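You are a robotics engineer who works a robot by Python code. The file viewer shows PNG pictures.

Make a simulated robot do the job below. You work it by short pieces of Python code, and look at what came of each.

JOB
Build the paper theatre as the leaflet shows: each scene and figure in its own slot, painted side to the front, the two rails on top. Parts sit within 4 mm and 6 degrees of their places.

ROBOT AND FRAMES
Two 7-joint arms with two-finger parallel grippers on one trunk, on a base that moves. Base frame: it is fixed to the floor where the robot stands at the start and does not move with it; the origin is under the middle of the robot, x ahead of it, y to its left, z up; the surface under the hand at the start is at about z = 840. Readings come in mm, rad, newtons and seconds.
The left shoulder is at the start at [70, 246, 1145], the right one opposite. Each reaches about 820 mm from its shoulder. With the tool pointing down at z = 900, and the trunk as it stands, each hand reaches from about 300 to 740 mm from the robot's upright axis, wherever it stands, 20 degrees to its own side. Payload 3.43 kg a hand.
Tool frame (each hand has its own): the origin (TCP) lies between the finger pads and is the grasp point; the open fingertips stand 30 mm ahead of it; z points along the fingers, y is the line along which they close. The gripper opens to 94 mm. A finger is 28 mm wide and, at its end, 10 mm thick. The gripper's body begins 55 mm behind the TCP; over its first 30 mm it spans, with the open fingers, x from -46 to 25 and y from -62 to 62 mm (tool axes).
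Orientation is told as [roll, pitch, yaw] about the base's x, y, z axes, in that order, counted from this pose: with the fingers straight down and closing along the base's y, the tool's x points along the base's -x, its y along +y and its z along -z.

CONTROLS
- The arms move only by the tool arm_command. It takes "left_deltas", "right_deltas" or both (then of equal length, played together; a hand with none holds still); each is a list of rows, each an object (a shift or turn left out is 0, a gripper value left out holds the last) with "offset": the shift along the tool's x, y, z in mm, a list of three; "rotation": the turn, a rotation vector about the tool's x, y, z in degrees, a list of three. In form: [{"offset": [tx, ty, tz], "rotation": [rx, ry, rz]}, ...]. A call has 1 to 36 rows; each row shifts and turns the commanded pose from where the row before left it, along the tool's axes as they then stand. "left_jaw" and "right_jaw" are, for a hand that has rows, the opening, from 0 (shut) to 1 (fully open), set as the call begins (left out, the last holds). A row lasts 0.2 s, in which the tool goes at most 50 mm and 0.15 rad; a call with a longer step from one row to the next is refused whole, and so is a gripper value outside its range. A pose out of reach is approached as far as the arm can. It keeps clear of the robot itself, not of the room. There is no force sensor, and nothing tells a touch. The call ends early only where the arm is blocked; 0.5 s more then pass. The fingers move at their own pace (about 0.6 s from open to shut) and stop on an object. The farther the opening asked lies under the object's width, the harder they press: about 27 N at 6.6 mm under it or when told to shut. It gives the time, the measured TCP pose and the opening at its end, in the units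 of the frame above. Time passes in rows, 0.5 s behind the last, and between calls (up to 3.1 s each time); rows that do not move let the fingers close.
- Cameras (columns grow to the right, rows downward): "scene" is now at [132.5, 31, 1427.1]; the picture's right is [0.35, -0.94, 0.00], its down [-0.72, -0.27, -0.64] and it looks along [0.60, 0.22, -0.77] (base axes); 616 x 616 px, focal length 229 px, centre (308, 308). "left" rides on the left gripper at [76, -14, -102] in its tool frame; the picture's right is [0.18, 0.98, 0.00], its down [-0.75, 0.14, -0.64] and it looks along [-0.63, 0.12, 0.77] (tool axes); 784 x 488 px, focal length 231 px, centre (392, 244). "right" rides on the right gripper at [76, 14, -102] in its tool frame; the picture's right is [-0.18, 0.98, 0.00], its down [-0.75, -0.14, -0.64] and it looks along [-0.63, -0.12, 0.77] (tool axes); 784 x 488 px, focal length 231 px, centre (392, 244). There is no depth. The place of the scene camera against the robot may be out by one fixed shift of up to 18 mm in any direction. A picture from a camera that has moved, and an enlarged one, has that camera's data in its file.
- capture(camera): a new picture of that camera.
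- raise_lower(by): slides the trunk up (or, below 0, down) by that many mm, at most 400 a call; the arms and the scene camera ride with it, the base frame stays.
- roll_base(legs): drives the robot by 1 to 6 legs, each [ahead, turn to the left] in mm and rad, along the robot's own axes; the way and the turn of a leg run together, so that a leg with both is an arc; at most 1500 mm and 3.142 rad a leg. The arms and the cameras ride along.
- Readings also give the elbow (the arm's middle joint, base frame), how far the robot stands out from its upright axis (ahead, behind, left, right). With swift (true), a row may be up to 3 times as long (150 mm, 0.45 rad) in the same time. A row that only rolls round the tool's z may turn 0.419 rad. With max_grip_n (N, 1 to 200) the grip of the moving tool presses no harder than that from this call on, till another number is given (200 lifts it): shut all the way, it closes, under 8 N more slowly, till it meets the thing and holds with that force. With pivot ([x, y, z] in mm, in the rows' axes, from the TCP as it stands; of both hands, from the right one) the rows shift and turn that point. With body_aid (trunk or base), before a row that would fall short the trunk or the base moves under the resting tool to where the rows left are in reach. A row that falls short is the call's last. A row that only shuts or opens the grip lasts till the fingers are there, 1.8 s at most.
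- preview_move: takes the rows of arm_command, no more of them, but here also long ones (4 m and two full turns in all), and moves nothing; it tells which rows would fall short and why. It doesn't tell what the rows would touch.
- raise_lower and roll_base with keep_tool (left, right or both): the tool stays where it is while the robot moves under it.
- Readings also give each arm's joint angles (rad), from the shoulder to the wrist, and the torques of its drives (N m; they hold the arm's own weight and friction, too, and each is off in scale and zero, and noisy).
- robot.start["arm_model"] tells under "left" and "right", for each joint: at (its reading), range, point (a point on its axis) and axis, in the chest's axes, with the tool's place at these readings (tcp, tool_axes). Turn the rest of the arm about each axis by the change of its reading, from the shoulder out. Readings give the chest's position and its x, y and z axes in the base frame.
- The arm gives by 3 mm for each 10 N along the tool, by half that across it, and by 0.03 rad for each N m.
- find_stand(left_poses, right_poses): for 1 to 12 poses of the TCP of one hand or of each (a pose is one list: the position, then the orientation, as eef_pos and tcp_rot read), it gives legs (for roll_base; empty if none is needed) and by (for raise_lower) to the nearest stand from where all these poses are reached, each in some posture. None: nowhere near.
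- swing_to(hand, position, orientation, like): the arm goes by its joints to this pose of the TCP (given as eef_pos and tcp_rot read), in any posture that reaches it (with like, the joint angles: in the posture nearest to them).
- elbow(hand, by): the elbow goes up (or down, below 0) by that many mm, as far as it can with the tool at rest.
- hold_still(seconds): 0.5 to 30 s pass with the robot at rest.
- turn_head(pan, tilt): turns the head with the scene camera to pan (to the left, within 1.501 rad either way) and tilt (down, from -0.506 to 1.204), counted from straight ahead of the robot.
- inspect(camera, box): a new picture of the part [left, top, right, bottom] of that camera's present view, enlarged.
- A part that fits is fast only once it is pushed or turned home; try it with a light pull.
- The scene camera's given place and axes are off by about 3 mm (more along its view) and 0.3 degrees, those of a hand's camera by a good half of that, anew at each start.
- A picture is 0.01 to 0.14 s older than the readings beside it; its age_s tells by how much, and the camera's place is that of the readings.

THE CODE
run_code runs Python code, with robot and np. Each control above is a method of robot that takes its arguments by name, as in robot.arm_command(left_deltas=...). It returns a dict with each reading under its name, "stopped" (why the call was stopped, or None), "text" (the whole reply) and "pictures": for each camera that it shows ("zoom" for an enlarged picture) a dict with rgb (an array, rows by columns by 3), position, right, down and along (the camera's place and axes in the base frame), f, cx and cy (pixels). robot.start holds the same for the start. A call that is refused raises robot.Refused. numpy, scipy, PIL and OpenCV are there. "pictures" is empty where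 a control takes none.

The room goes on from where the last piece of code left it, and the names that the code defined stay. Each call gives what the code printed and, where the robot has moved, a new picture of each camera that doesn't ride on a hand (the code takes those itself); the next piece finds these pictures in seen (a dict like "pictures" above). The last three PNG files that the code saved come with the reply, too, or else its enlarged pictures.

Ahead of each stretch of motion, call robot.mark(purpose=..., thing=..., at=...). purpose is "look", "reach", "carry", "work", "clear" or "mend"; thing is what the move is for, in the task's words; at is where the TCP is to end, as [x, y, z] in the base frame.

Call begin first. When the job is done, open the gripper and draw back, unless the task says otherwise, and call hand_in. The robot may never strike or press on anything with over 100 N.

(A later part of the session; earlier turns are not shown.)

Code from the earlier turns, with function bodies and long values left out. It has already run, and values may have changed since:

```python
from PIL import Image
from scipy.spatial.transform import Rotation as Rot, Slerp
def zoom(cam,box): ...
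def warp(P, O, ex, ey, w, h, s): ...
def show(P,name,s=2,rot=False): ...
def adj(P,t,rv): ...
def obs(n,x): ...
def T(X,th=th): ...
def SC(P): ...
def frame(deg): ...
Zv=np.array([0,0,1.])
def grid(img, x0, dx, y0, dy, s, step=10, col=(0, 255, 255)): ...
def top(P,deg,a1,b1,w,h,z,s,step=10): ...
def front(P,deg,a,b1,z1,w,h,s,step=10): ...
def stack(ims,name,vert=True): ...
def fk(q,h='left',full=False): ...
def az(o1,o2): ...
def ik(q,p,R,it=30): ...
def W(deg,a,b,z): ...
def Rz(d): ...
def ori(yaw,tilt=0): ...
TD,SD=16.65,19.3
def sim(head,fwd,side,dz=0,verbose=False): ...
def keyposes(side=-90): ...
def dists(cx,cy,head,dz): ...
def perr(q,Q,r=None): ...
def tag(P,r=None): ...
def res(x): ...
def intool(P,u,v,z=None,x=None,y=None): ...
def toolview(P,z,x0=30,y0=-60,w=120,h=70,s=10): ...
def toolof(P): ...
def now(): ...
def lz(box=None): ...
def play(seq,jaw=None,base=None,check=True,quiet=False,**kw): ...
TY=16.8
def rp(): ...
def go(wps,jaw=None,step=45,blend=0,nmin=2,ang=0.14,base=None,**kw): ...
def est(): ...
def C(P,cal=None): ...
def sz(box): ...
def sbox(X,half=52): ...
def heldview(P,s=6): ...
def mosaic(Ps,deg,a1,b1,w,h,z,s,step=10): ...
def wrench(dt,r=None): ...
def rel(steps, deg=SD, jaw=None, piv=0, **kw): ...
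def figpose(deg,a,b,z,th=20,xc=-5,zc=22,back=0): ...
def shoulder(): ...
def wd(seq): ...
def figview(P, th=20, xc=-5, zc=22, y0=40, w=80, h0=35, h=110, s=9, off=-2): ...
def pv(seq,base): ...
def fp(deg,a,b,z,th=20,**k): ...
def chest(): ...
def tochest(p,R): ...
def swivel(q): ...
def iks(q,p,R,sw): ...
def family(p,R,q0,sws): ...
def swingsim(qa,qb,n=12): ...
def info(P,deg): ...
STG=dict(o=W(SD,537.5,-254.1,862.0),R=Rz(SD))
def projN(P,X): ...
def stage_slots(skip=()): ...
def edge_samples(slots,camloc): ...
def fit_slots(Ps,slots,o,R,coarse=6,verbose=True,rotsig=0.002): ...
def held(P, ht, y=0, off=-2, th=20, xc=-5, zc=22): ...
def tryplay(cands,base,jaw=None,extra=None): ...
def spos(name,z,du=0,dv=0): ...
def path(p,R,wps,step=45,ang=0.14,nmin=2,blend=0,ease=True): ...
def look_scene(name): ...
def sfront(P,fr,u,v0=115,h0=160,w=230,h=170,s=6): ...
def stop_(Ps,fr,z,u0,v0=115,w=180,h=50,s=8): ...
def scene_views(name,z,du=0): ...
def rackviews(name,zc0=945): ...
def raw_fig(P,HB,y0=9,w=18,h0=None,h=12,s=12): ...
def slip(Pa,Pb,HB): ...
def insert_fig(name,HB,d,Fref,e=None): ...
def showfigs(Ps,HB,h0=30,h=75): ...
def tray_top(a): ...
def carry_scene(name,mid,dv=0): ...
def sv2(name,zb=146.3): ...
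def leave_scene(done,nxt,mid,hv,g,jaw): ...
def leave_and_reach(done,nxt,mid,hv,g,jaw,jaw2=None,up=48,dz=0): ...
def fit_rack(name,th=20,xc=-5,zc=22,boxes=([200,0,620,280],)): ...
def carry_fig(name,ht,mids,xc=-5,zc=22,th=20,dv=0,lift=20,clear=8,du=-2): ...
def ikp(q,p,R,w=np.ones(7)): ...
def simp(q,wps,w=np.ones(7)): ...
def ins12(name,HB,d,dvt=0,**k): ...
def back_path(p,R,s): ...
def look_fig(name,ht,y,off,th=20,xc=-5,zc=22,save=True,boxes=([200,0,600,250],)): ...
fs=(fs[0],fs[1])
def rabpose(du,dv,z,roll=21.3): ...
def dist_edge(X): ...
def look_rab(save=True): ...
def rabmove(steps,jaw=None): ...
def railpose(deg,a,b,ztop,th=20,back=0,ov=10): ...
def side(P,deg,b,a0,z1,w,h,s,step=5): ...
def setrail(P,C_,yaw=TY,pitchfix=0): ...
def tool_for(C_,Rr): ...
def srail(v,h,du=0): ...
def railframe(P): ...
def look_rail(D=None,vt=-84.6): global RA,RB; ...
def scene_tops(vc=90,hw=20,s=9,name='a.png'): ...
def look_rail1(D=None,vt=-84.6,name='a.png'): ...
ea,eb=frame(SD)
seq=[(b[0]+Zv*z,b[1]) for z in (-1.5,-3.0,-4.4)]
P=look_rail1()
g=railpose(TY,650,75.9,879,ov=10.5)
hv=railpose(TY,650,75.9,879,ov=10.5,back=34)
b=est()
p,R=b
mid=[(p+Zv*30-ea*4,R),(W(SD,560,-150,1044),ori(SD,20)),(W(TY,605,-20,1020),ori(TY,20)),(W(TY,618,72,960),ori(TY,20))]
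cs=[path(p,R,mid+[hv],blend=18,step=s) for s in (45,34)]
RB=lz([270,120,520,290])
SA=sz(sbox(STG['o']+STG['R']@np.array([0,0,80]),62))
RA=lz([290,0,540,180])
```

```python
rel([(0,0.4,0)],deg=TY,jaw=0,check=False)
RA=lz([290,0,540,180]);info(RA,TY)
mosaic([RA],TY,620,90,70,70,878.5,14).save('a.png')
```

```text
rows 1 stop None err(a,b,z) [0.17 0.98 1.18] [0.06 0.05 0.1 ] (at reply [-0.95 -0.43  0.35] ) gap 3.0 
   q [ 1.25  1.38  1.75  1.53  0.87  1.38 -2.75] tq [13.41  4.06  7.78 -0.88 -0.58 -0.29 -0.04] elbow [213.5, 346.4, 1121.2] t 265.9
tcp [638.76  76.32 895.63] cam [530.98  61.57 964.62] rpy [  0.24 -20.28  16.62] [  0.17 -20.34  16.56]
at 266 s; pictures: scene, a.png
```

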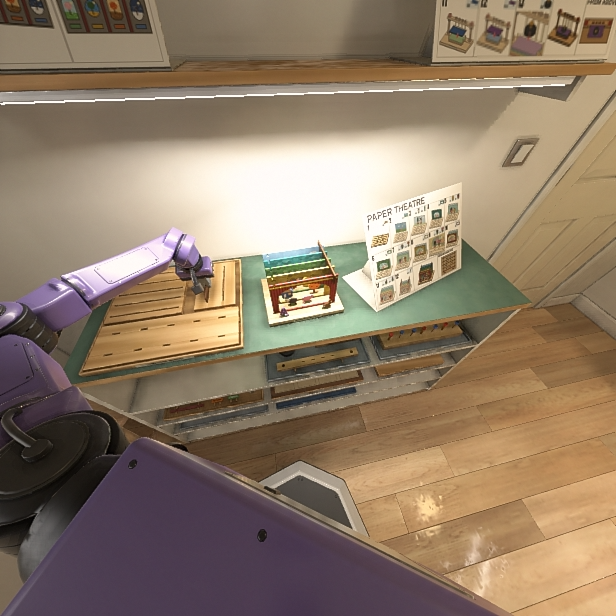

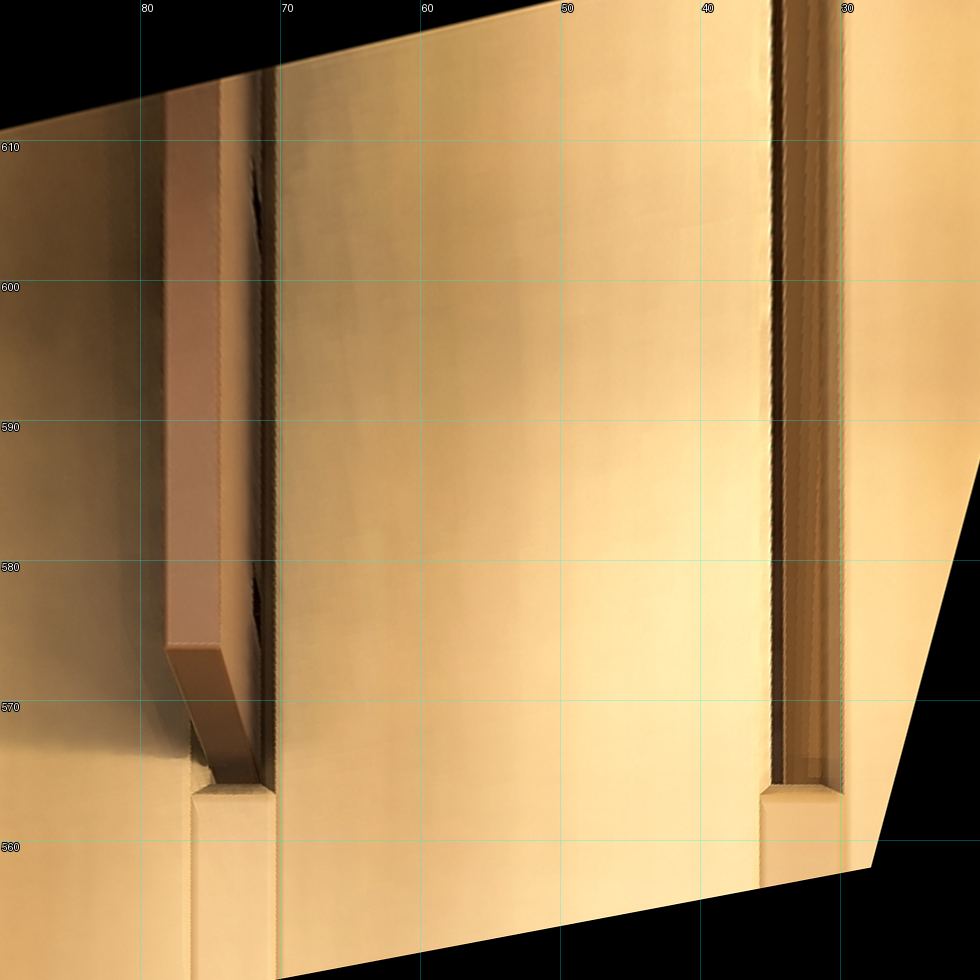

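```python
RL=setrail(RA,W(TY,660.45,76.07,879.45),yaw=16.75,pitchfix=0.0);print(RL[0])
b=est();p,R=b
robot.mark(purpose='carry',thing='rail',at=list(map(float,srail(85.7,130)[0])))
mid=[tool_for(W(TY,655,68,985),Rz(TY)),tool_for(W(TY,615,-15,1034),Rz(TY)),srail(110,170),srail(85.7,159)]
cs=[path(p,R,[(p+Zv*16,R)],step=8,ease=False)+path(p+Zv*16,R,mid,blend=20,step=s) for s in (45,34)]
print(np.array([T(x+r_@RL[0],np.radians(SD)) for x,r_ in cs[0]]).round())
tryplay(cs,b,extra=[srail(85.7,130)])
def look_rail1(D=None,vt=85.7,name='a.png'):
    P=lz([290,0,560,260]);c,Rr=railframe(P);loc=STG['R'].T@(c-STG['o'])
    print('by readings: rail centre',loc-[9,vt,0],'turn',Rot.from_matrix(STG['R'].T@Rr).as_rotvec(degrees=True))
    D=loc[2]-120 if D is None else D
    yaw=np.degrees(np.arctan2(Rr[1,0],Rr[0,0]));Q=Rz(yaw)
    grid(warp(C(P),c+Q@np.array([45,35,-D]),-Q[:,1],-Q[:,0],70,135,9),35,-1,45,-1,9,5).save(name);print('D',D)
    return P
P=look_rail1()
SA=sz(sbox(STG['o']+STG['R']@np.array([9,85,135]),45));Image.fromarray(SA['rgb']).save('b.png')
```

```text
[-14.74  -0.28  22.7 ]
[[ 663.   46.  887.]
 [ 663.   46.  895.]
 [ 661.   45.  919.]
 [ 659.   41.  959.]
 [ 650.   26.  993.]
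 [ 633.   -6. 1012.]
 [ 616.  -37. 1030.]
 [ 595.  -71. 1033.]
 [ 573. -104. 1033.]
 [ 552. -138. 1031.]
 [ 546. -158. 1025.]
 [ 546. -166. 1022.]
 [ 546. -168. 1021.]]
rows 13 stop None err(a,b,z) [ 1.15  3.15 -0.12] [-0.17  0.17 -0.1 ] (at reply [-0.97  2.76 -1.78] ) gap 3.0 
   q [ 1.53  0.97  1.8   1.75  0.53  2.09 -2.53] tq [18.49  0.34  7.92 -0.86 -0.46 -0.14  0.07] elbow [299.5, 265.1, 1146.8] t 269.4
by readings: rail centre [  1.17   3.04 158.82] turn [-0.16  0.18 -0.1 ]
D 38.815325177862746
at 269 s; pictures: scene, a.png, b.png
```

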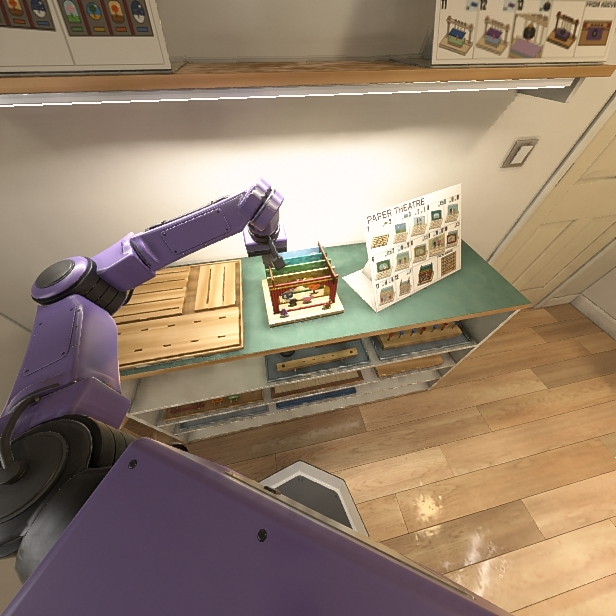

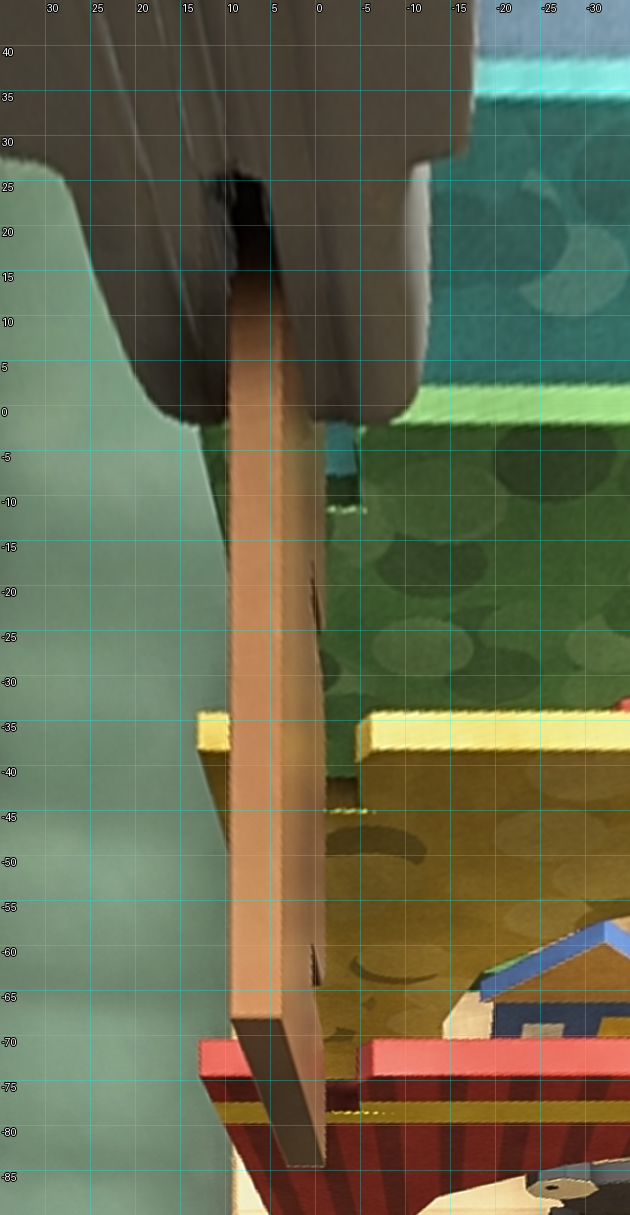

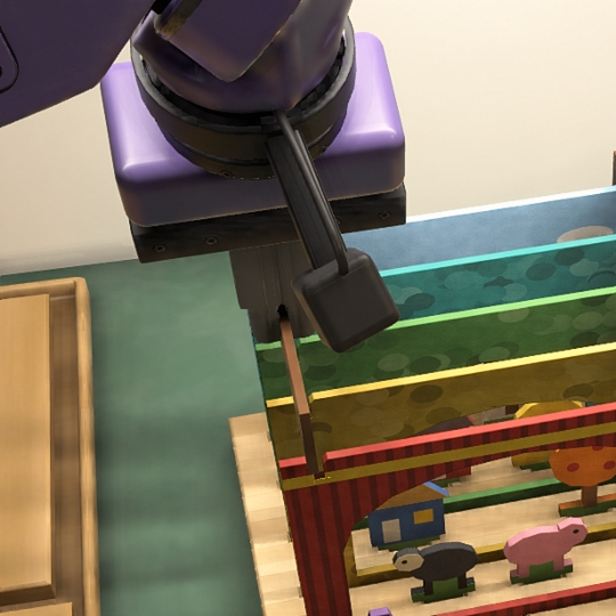

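```python
rel([(-0.55,-1.75,-2.0),(-0.05,-0.15,-2.0)],check=False)
P=look_rail1()
```

```text
rows 2 stop None err(a,b,z) [-1.03 -2.25  0.97] [ 0.01 -0.07 -0.15] (at reply [-1.   -2.74  1.77] ) gap 3.0 
   q [ 1.53  0.96  1.8   1.75  0.53  2.09 -2.52] tq [17.89  0.09  8.1  -0.65 -0.46 -0.29  0.1 ] elbow [299.1, 260.8, 1148.2] t 270.3
by readings: rail centre [ -1.55  -1.32 154.98] turn [-0.16  0.1  -0.27]
D 34.981255537360084
at 270 s; pictures: scene, a.png
```

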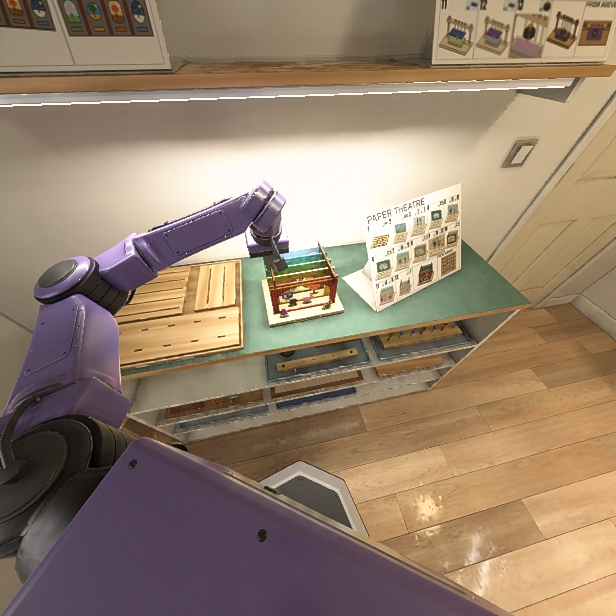

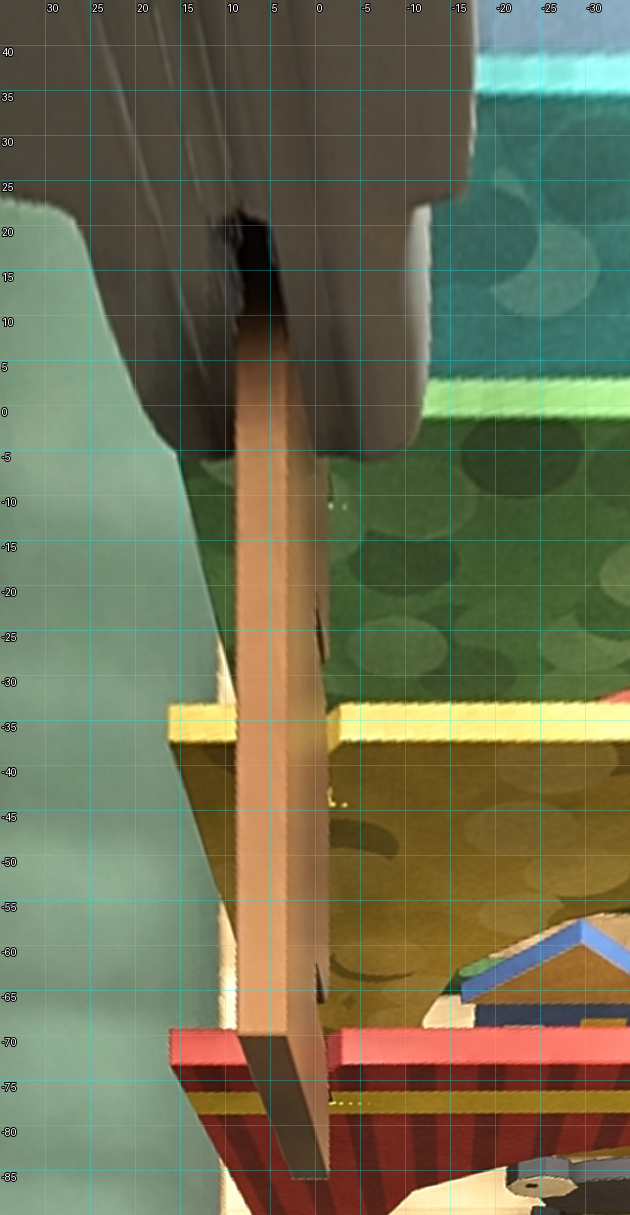

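```python
rel([(0.9,1.3,-2.0),(0,0,-4.6),(0,0,-4.6)],check=False)
P=look_rail1()
```

```text
rows 3 stop None err(a,b,z) [ 0.8   2.4  -0.29] [-0.03  0.01  0.11] (at reply [-2.32 -0.25 -1.5 ] ) gap 3.0 
   q [ 1.51  0.97  1.79  1.76  0.53  2.06 -2.5 ] tq [17.36  0.32  8.11 -0.68 -0.43 -0.37  0.11] elbow [297.5, 261.4, 1143.3] t 271.4
by readings: rail centre [  0.19   2.17 143.88] turn [-0.2   0.14 -0.1 ]
D 23.87817518695033
at 271 s; pictures: scene, a.png
```

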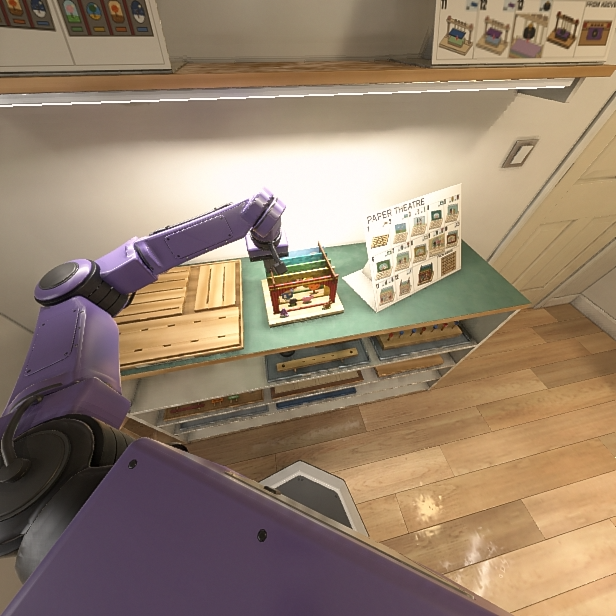

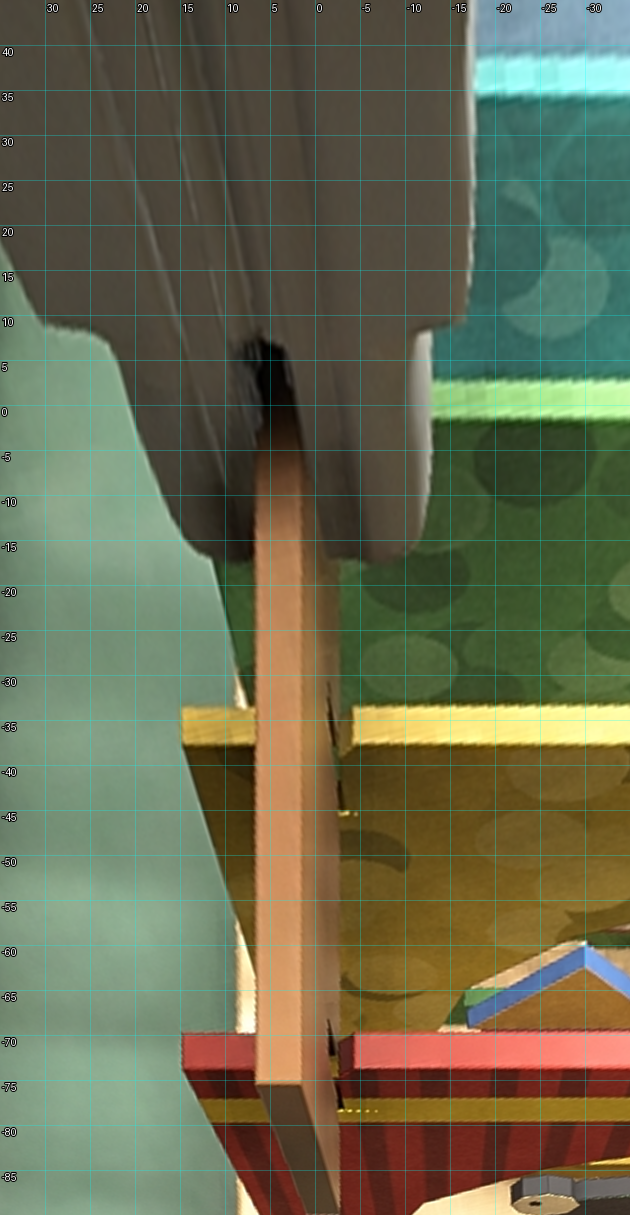

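```python
rel([(0.5,-0.1,-1.6),(0.1,0,-1.8),(0,0,-1.8),(0,0,-1.8)],check=False)
P=look_rail1()
```

```text
rows 4 stop None err(a,b,z) [ 1.5  -0.37 -0.52] [ 0.03 -0.04 -0.03] (at reply [ 0.37 -0.9  -0.01] ) gap 3.0 
   q [ 1.48  0.97  1.8   1.76  0.52  2.05 -2.49] tq [17.6   0.73  8.24 -0.7  -0.43 -0.19  0.02] elbow [296.3, 265.4, 1139.0] t 272.8
by readings: rail centre [  0.7    0.36 135.76] turn [-0.16  0.11 -0.15]
D 15.760257021487291
at 273 s; pictures: scene, a.png
```

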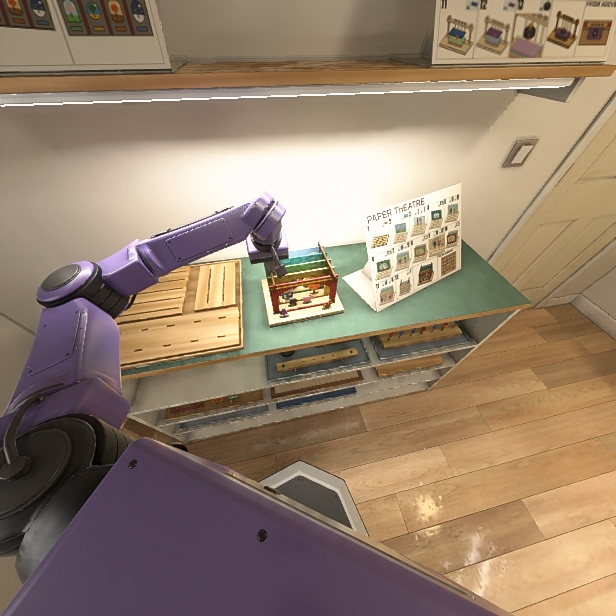

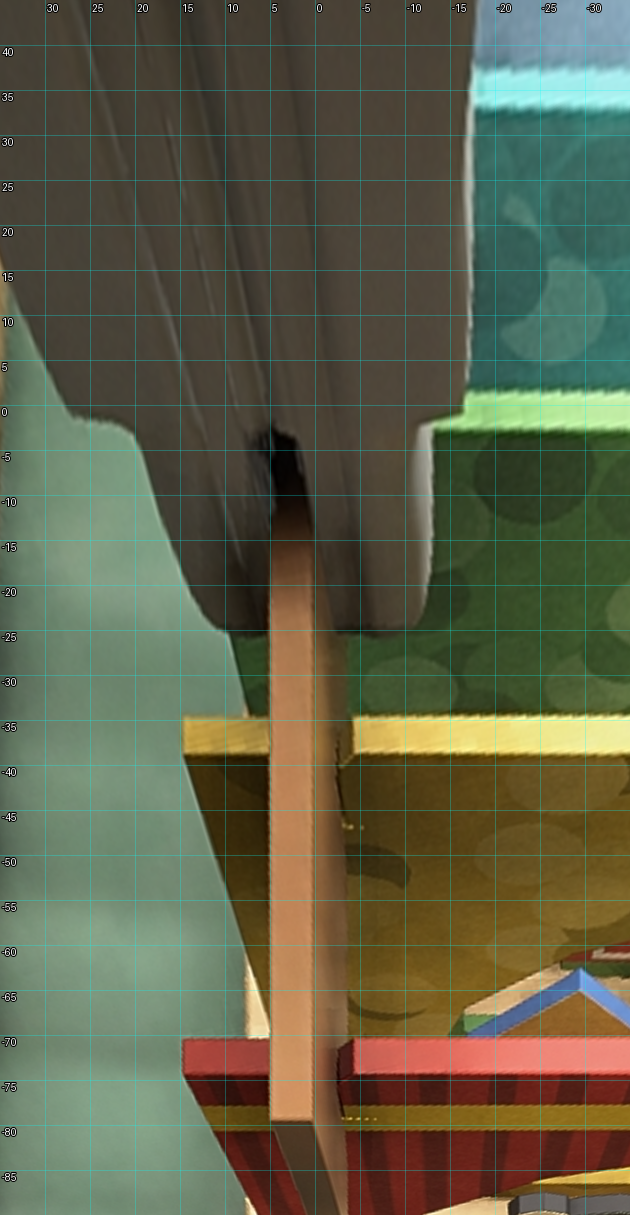

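```python
rel([(-0.1,0,-2.0),(0,0,-2.0),(0,0,-1.9)],check=False)
P=look_rail1()
SA=sz(sbox(STG['o']+STG['R']@np.array([-20,0,115]),55));Image.fromarray(SA['rgb']).resize((1000,1000),Image.LANCZOS).save('b.png')
```

```text
rows 3 stop None err(a,b,z) [0.37 0.63 2.26] [ 0.09 -0.08 -0.01] (at reply [0.07 0.09 1.36] ) gap 3.0 
   q [ 1.47  0.97  1.8   1.76  0.52  2.03 -2.48] tq [17.41  0.86  8.13 -0.24 -0.45 -0.37  0.14] elbow [296.5, 267.5, 1136.6] t 273.9
by readings: rail centre [  0.43   0.77 132.4 ] turn [-0.08  0.06 -0.13]
D 12.397138787500921
at 274 s; pictures: scene, a.png, b.png
```

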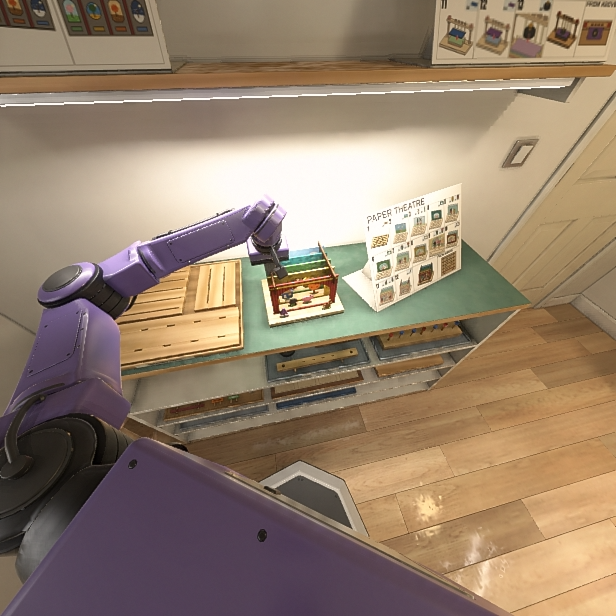

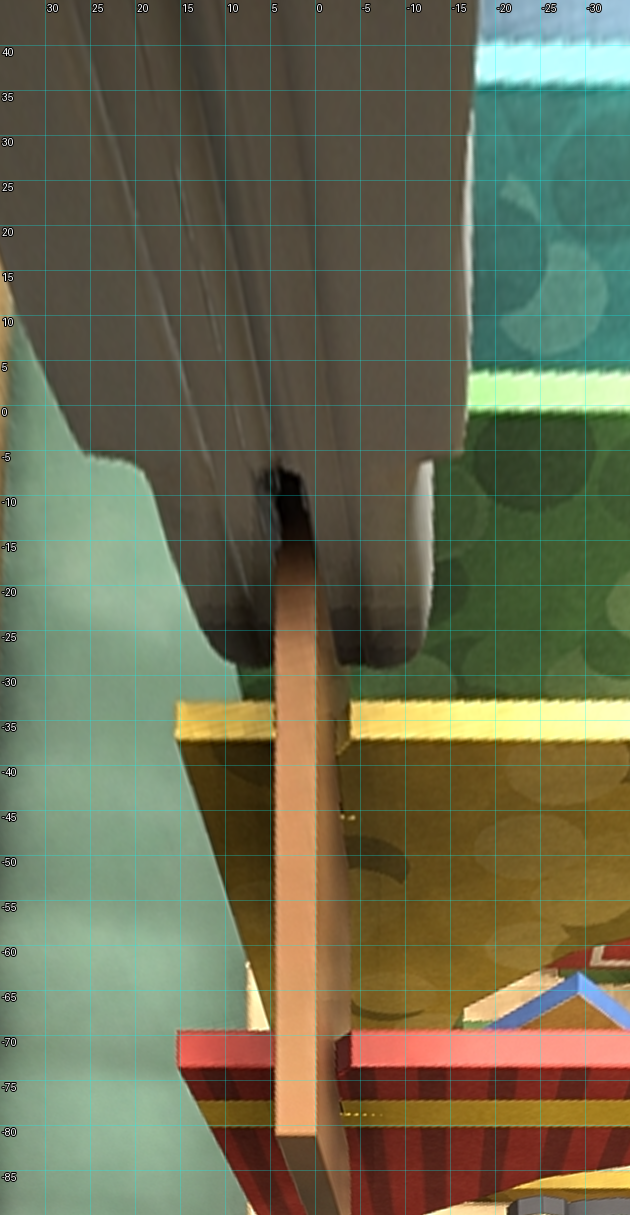

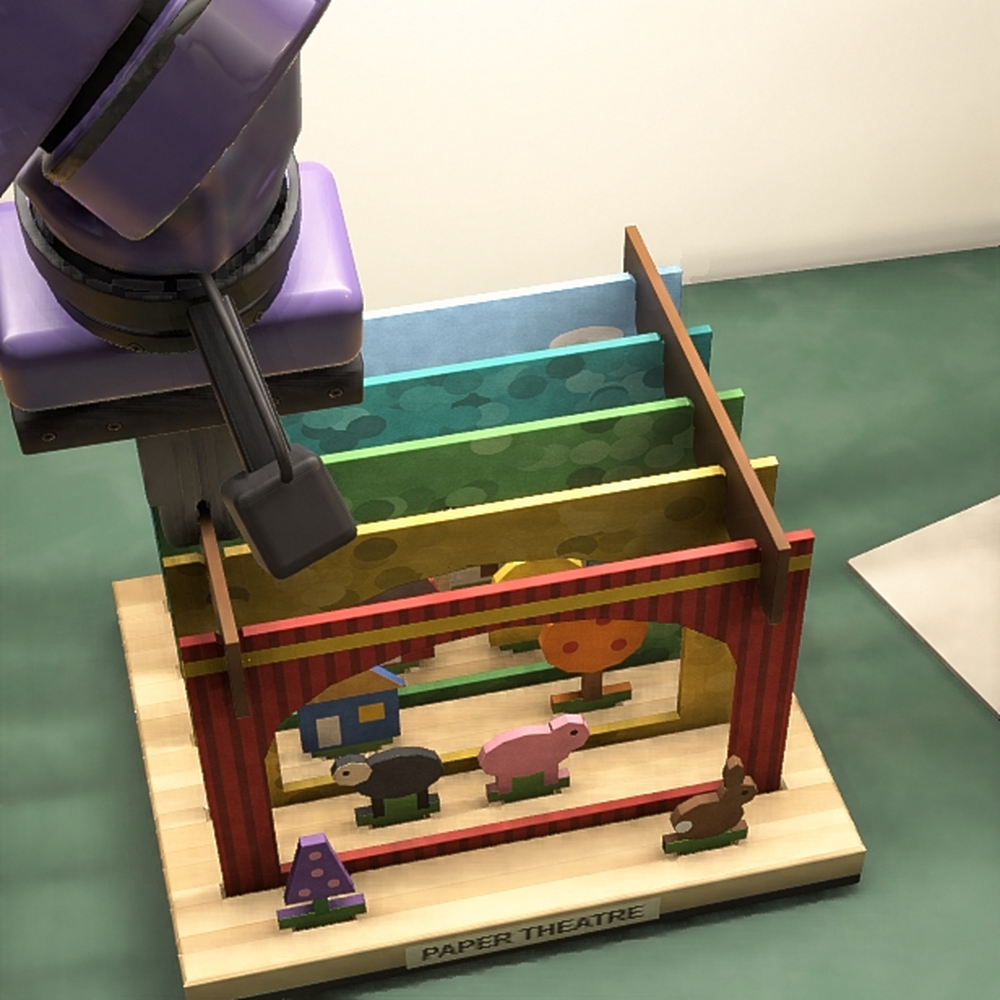

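```python
p,R=est();fin=(W(SD,450,-80,1085),ori(SD,20))
robot.mark(purpose='clear',thing='rail',at=list(map(float,fin[0])))
print(pv(path(p,R,[(p+Zv*34-ea*4,R),fin],blend=18,step=40),(p,R)))
rel([(0,0,-0.6)],jaw=28,check=False)
b=est();p,R=b
c=path(p,R,[(p+Zv*34-ea*4,R),fin],blend=18,step=40)
play(c,base=b,jaw=94)
SA=sz(sbox(STG['o']+STG['R']@np.array([0,0,80]),62));Image.fromarray(SA['rgb']).resize((1100,1100),Image.LANCZOS).save('a.png')
L=robot.capture(camera='left')['pictures']['left'];Image.fromarray(L['rgb'][::-1,::-1]).save('b.png')
```

```text
every row is in reach
rows 1 stop None err(a,b,z) [0.2  0.17 0.73] [ 0.01 -0.04 -0.03] (at reply [-0.09 -0.4  -0.05] ) gap 27.9 
   q [ 1.47  0.97  1.8   1.76  0.52  2.03 -2.48] tq [17.77  0.17  8.   -0.35 -0.49 -0.22  0.11] elbow [296.5, 267.5, 1136.6] t 274.4
rows 5 stop None err(a,b,z) [ 0.87  0.57 -1.43] [-0.02 -0.28 -0.24] (at reply [ 0.16  0.02 -1.6 ] ) gap 93.4 
   q [ 1.67  1.29  1.83  2.14  0.61  2.27 -2.57] tq [13.04 -0.42  6.84 -1.73 -0.54 -0.17  0.06] elbow [229.9, 332.4, 1163.4] t 275.9
at 276 s; pictures: scene, a.png, b.png
```

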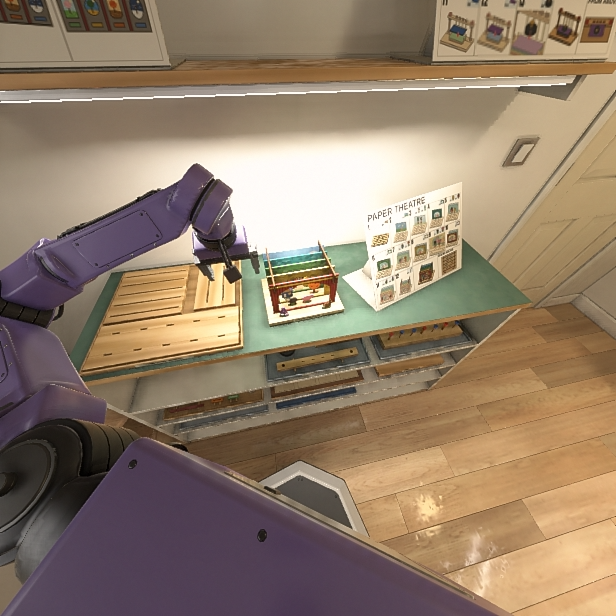

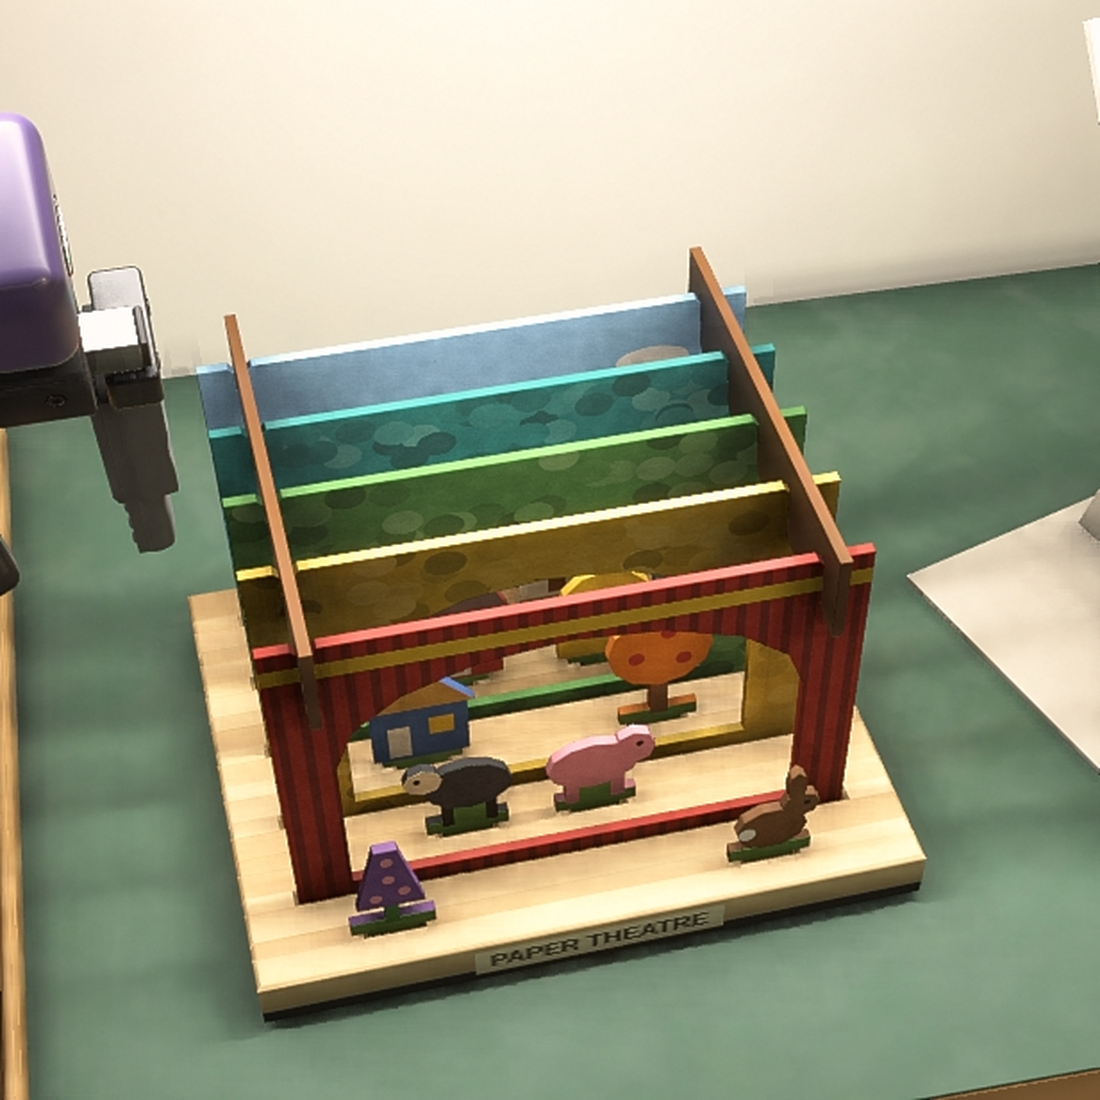

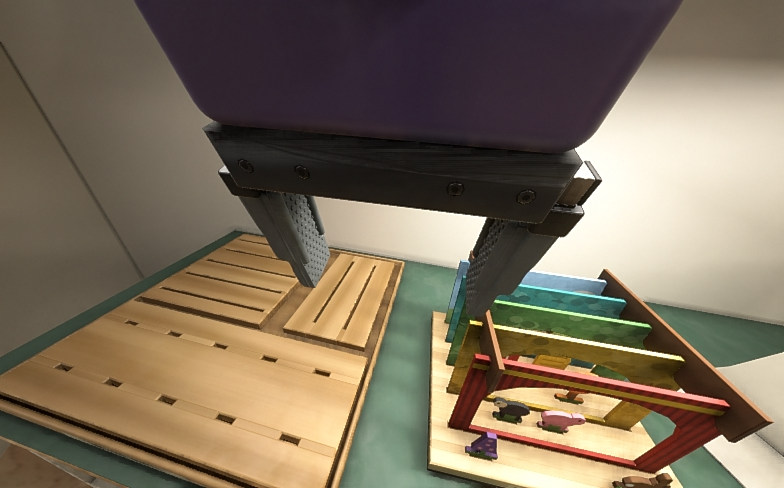

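```python
o,Rs=fs;rows=[]
for u_end,u_sc in ((-78,-65),(96,83)):
    row=[]
    for v in (85.6,-84.4):
        Z=sz(sbox(o+Rs@np.array([u_sc,v,122]),20))
        for u in (u_end,u_sc):
            row.append(np.asarray(grid(warp(C(Z),o+Rs@np.array([u,v+18,145]),-Rs[:,1],-Rs[:,2],36,52,10),v+18,-1,145,-1,10,5)))
    rows.append(np.hstack(row))
Image.fromarray(np.vstack(rows)).save('a.png')
Z=sz([365,255,470,312]);Image.fromarray(Z['rgb']).resize((1100,int(1100*Z['rgb'].shape[0]/Z['rgb'].shape[1])),Image.LANCZOS).save('b.png')
Image.fromarray(lz([130,20,350,240])['rgb'][::-1,::-1]).save('c.png')
```

```text
at 276 s; pictures: a.png, b.png, c.png
```

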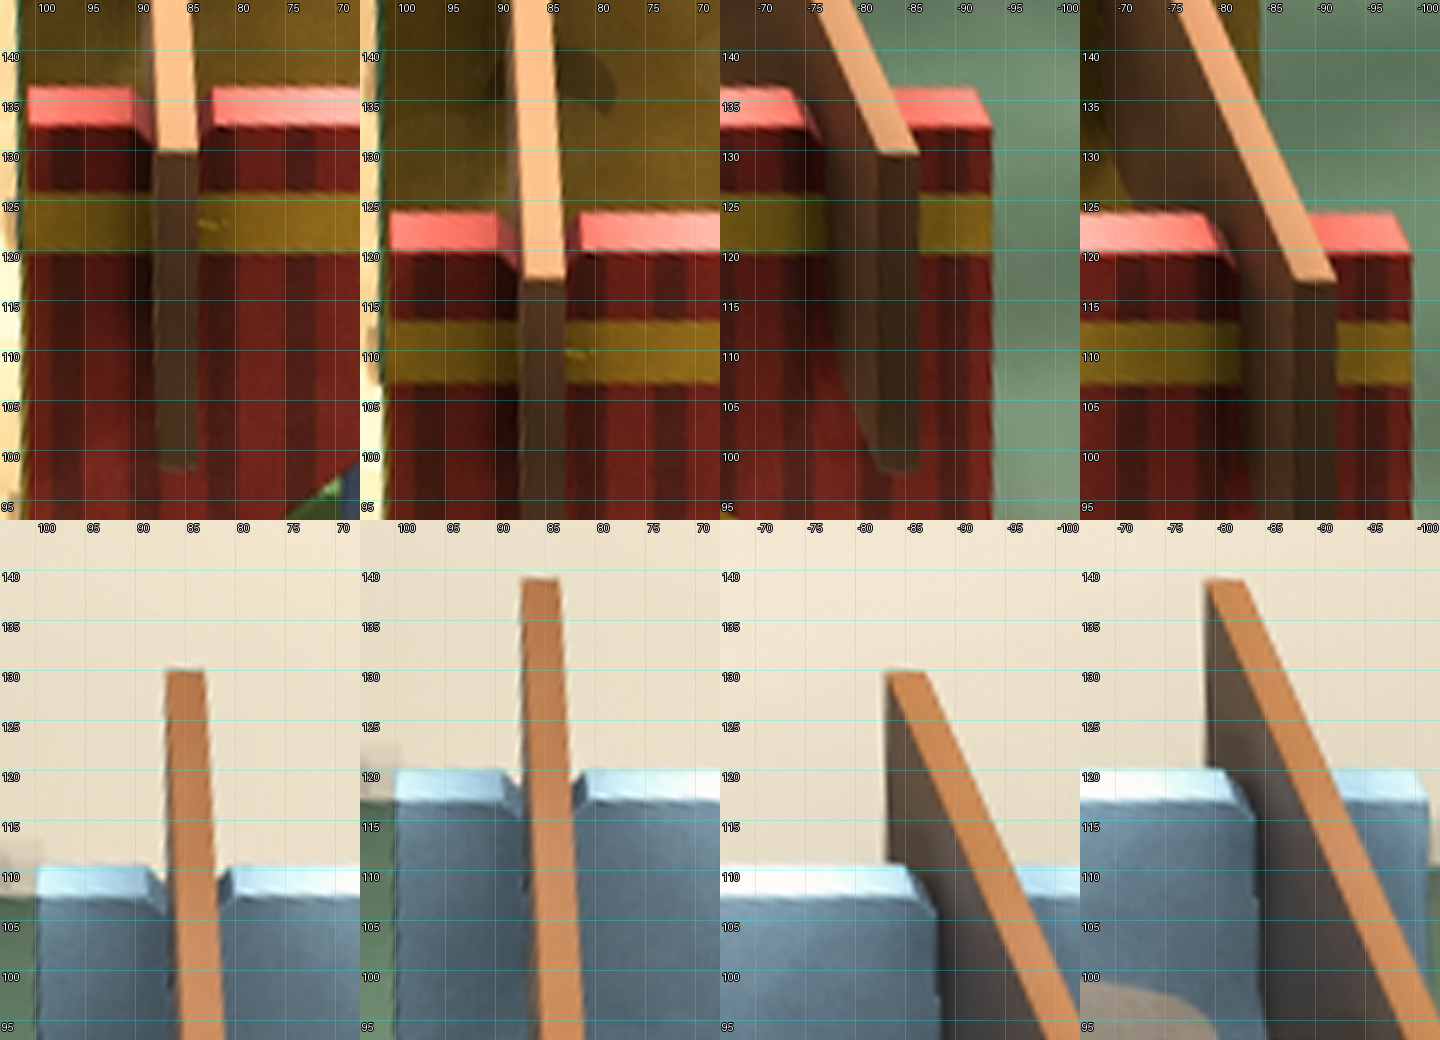

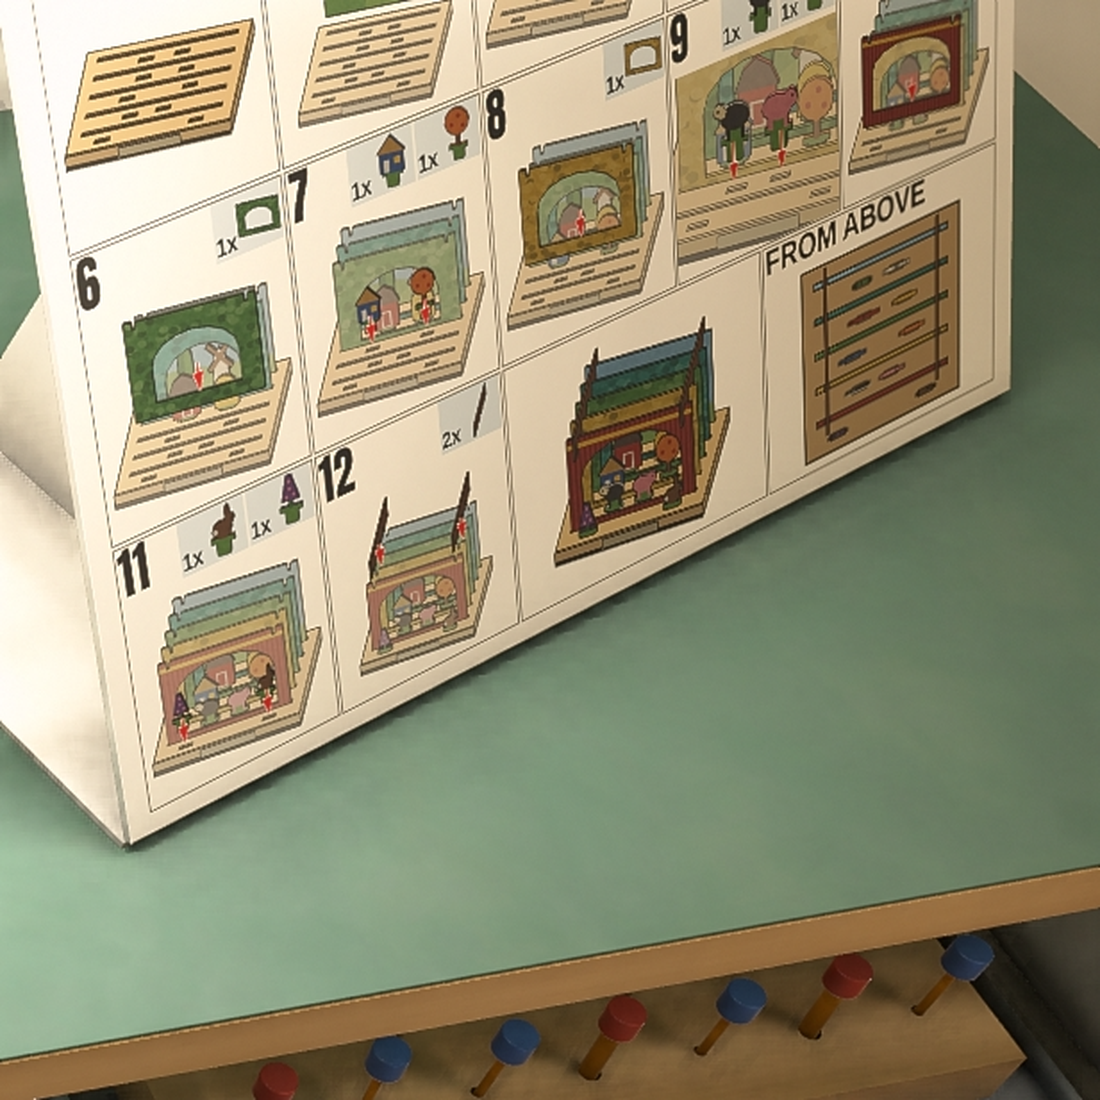

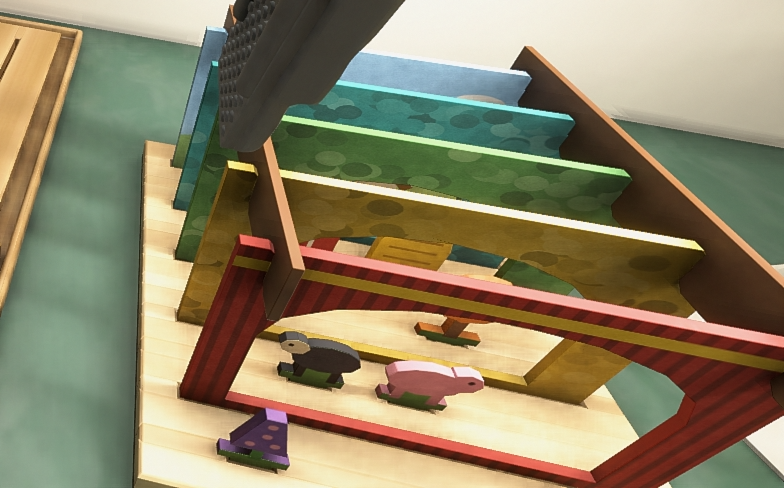

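Request:
hand_in()

```text
Handed in.
```

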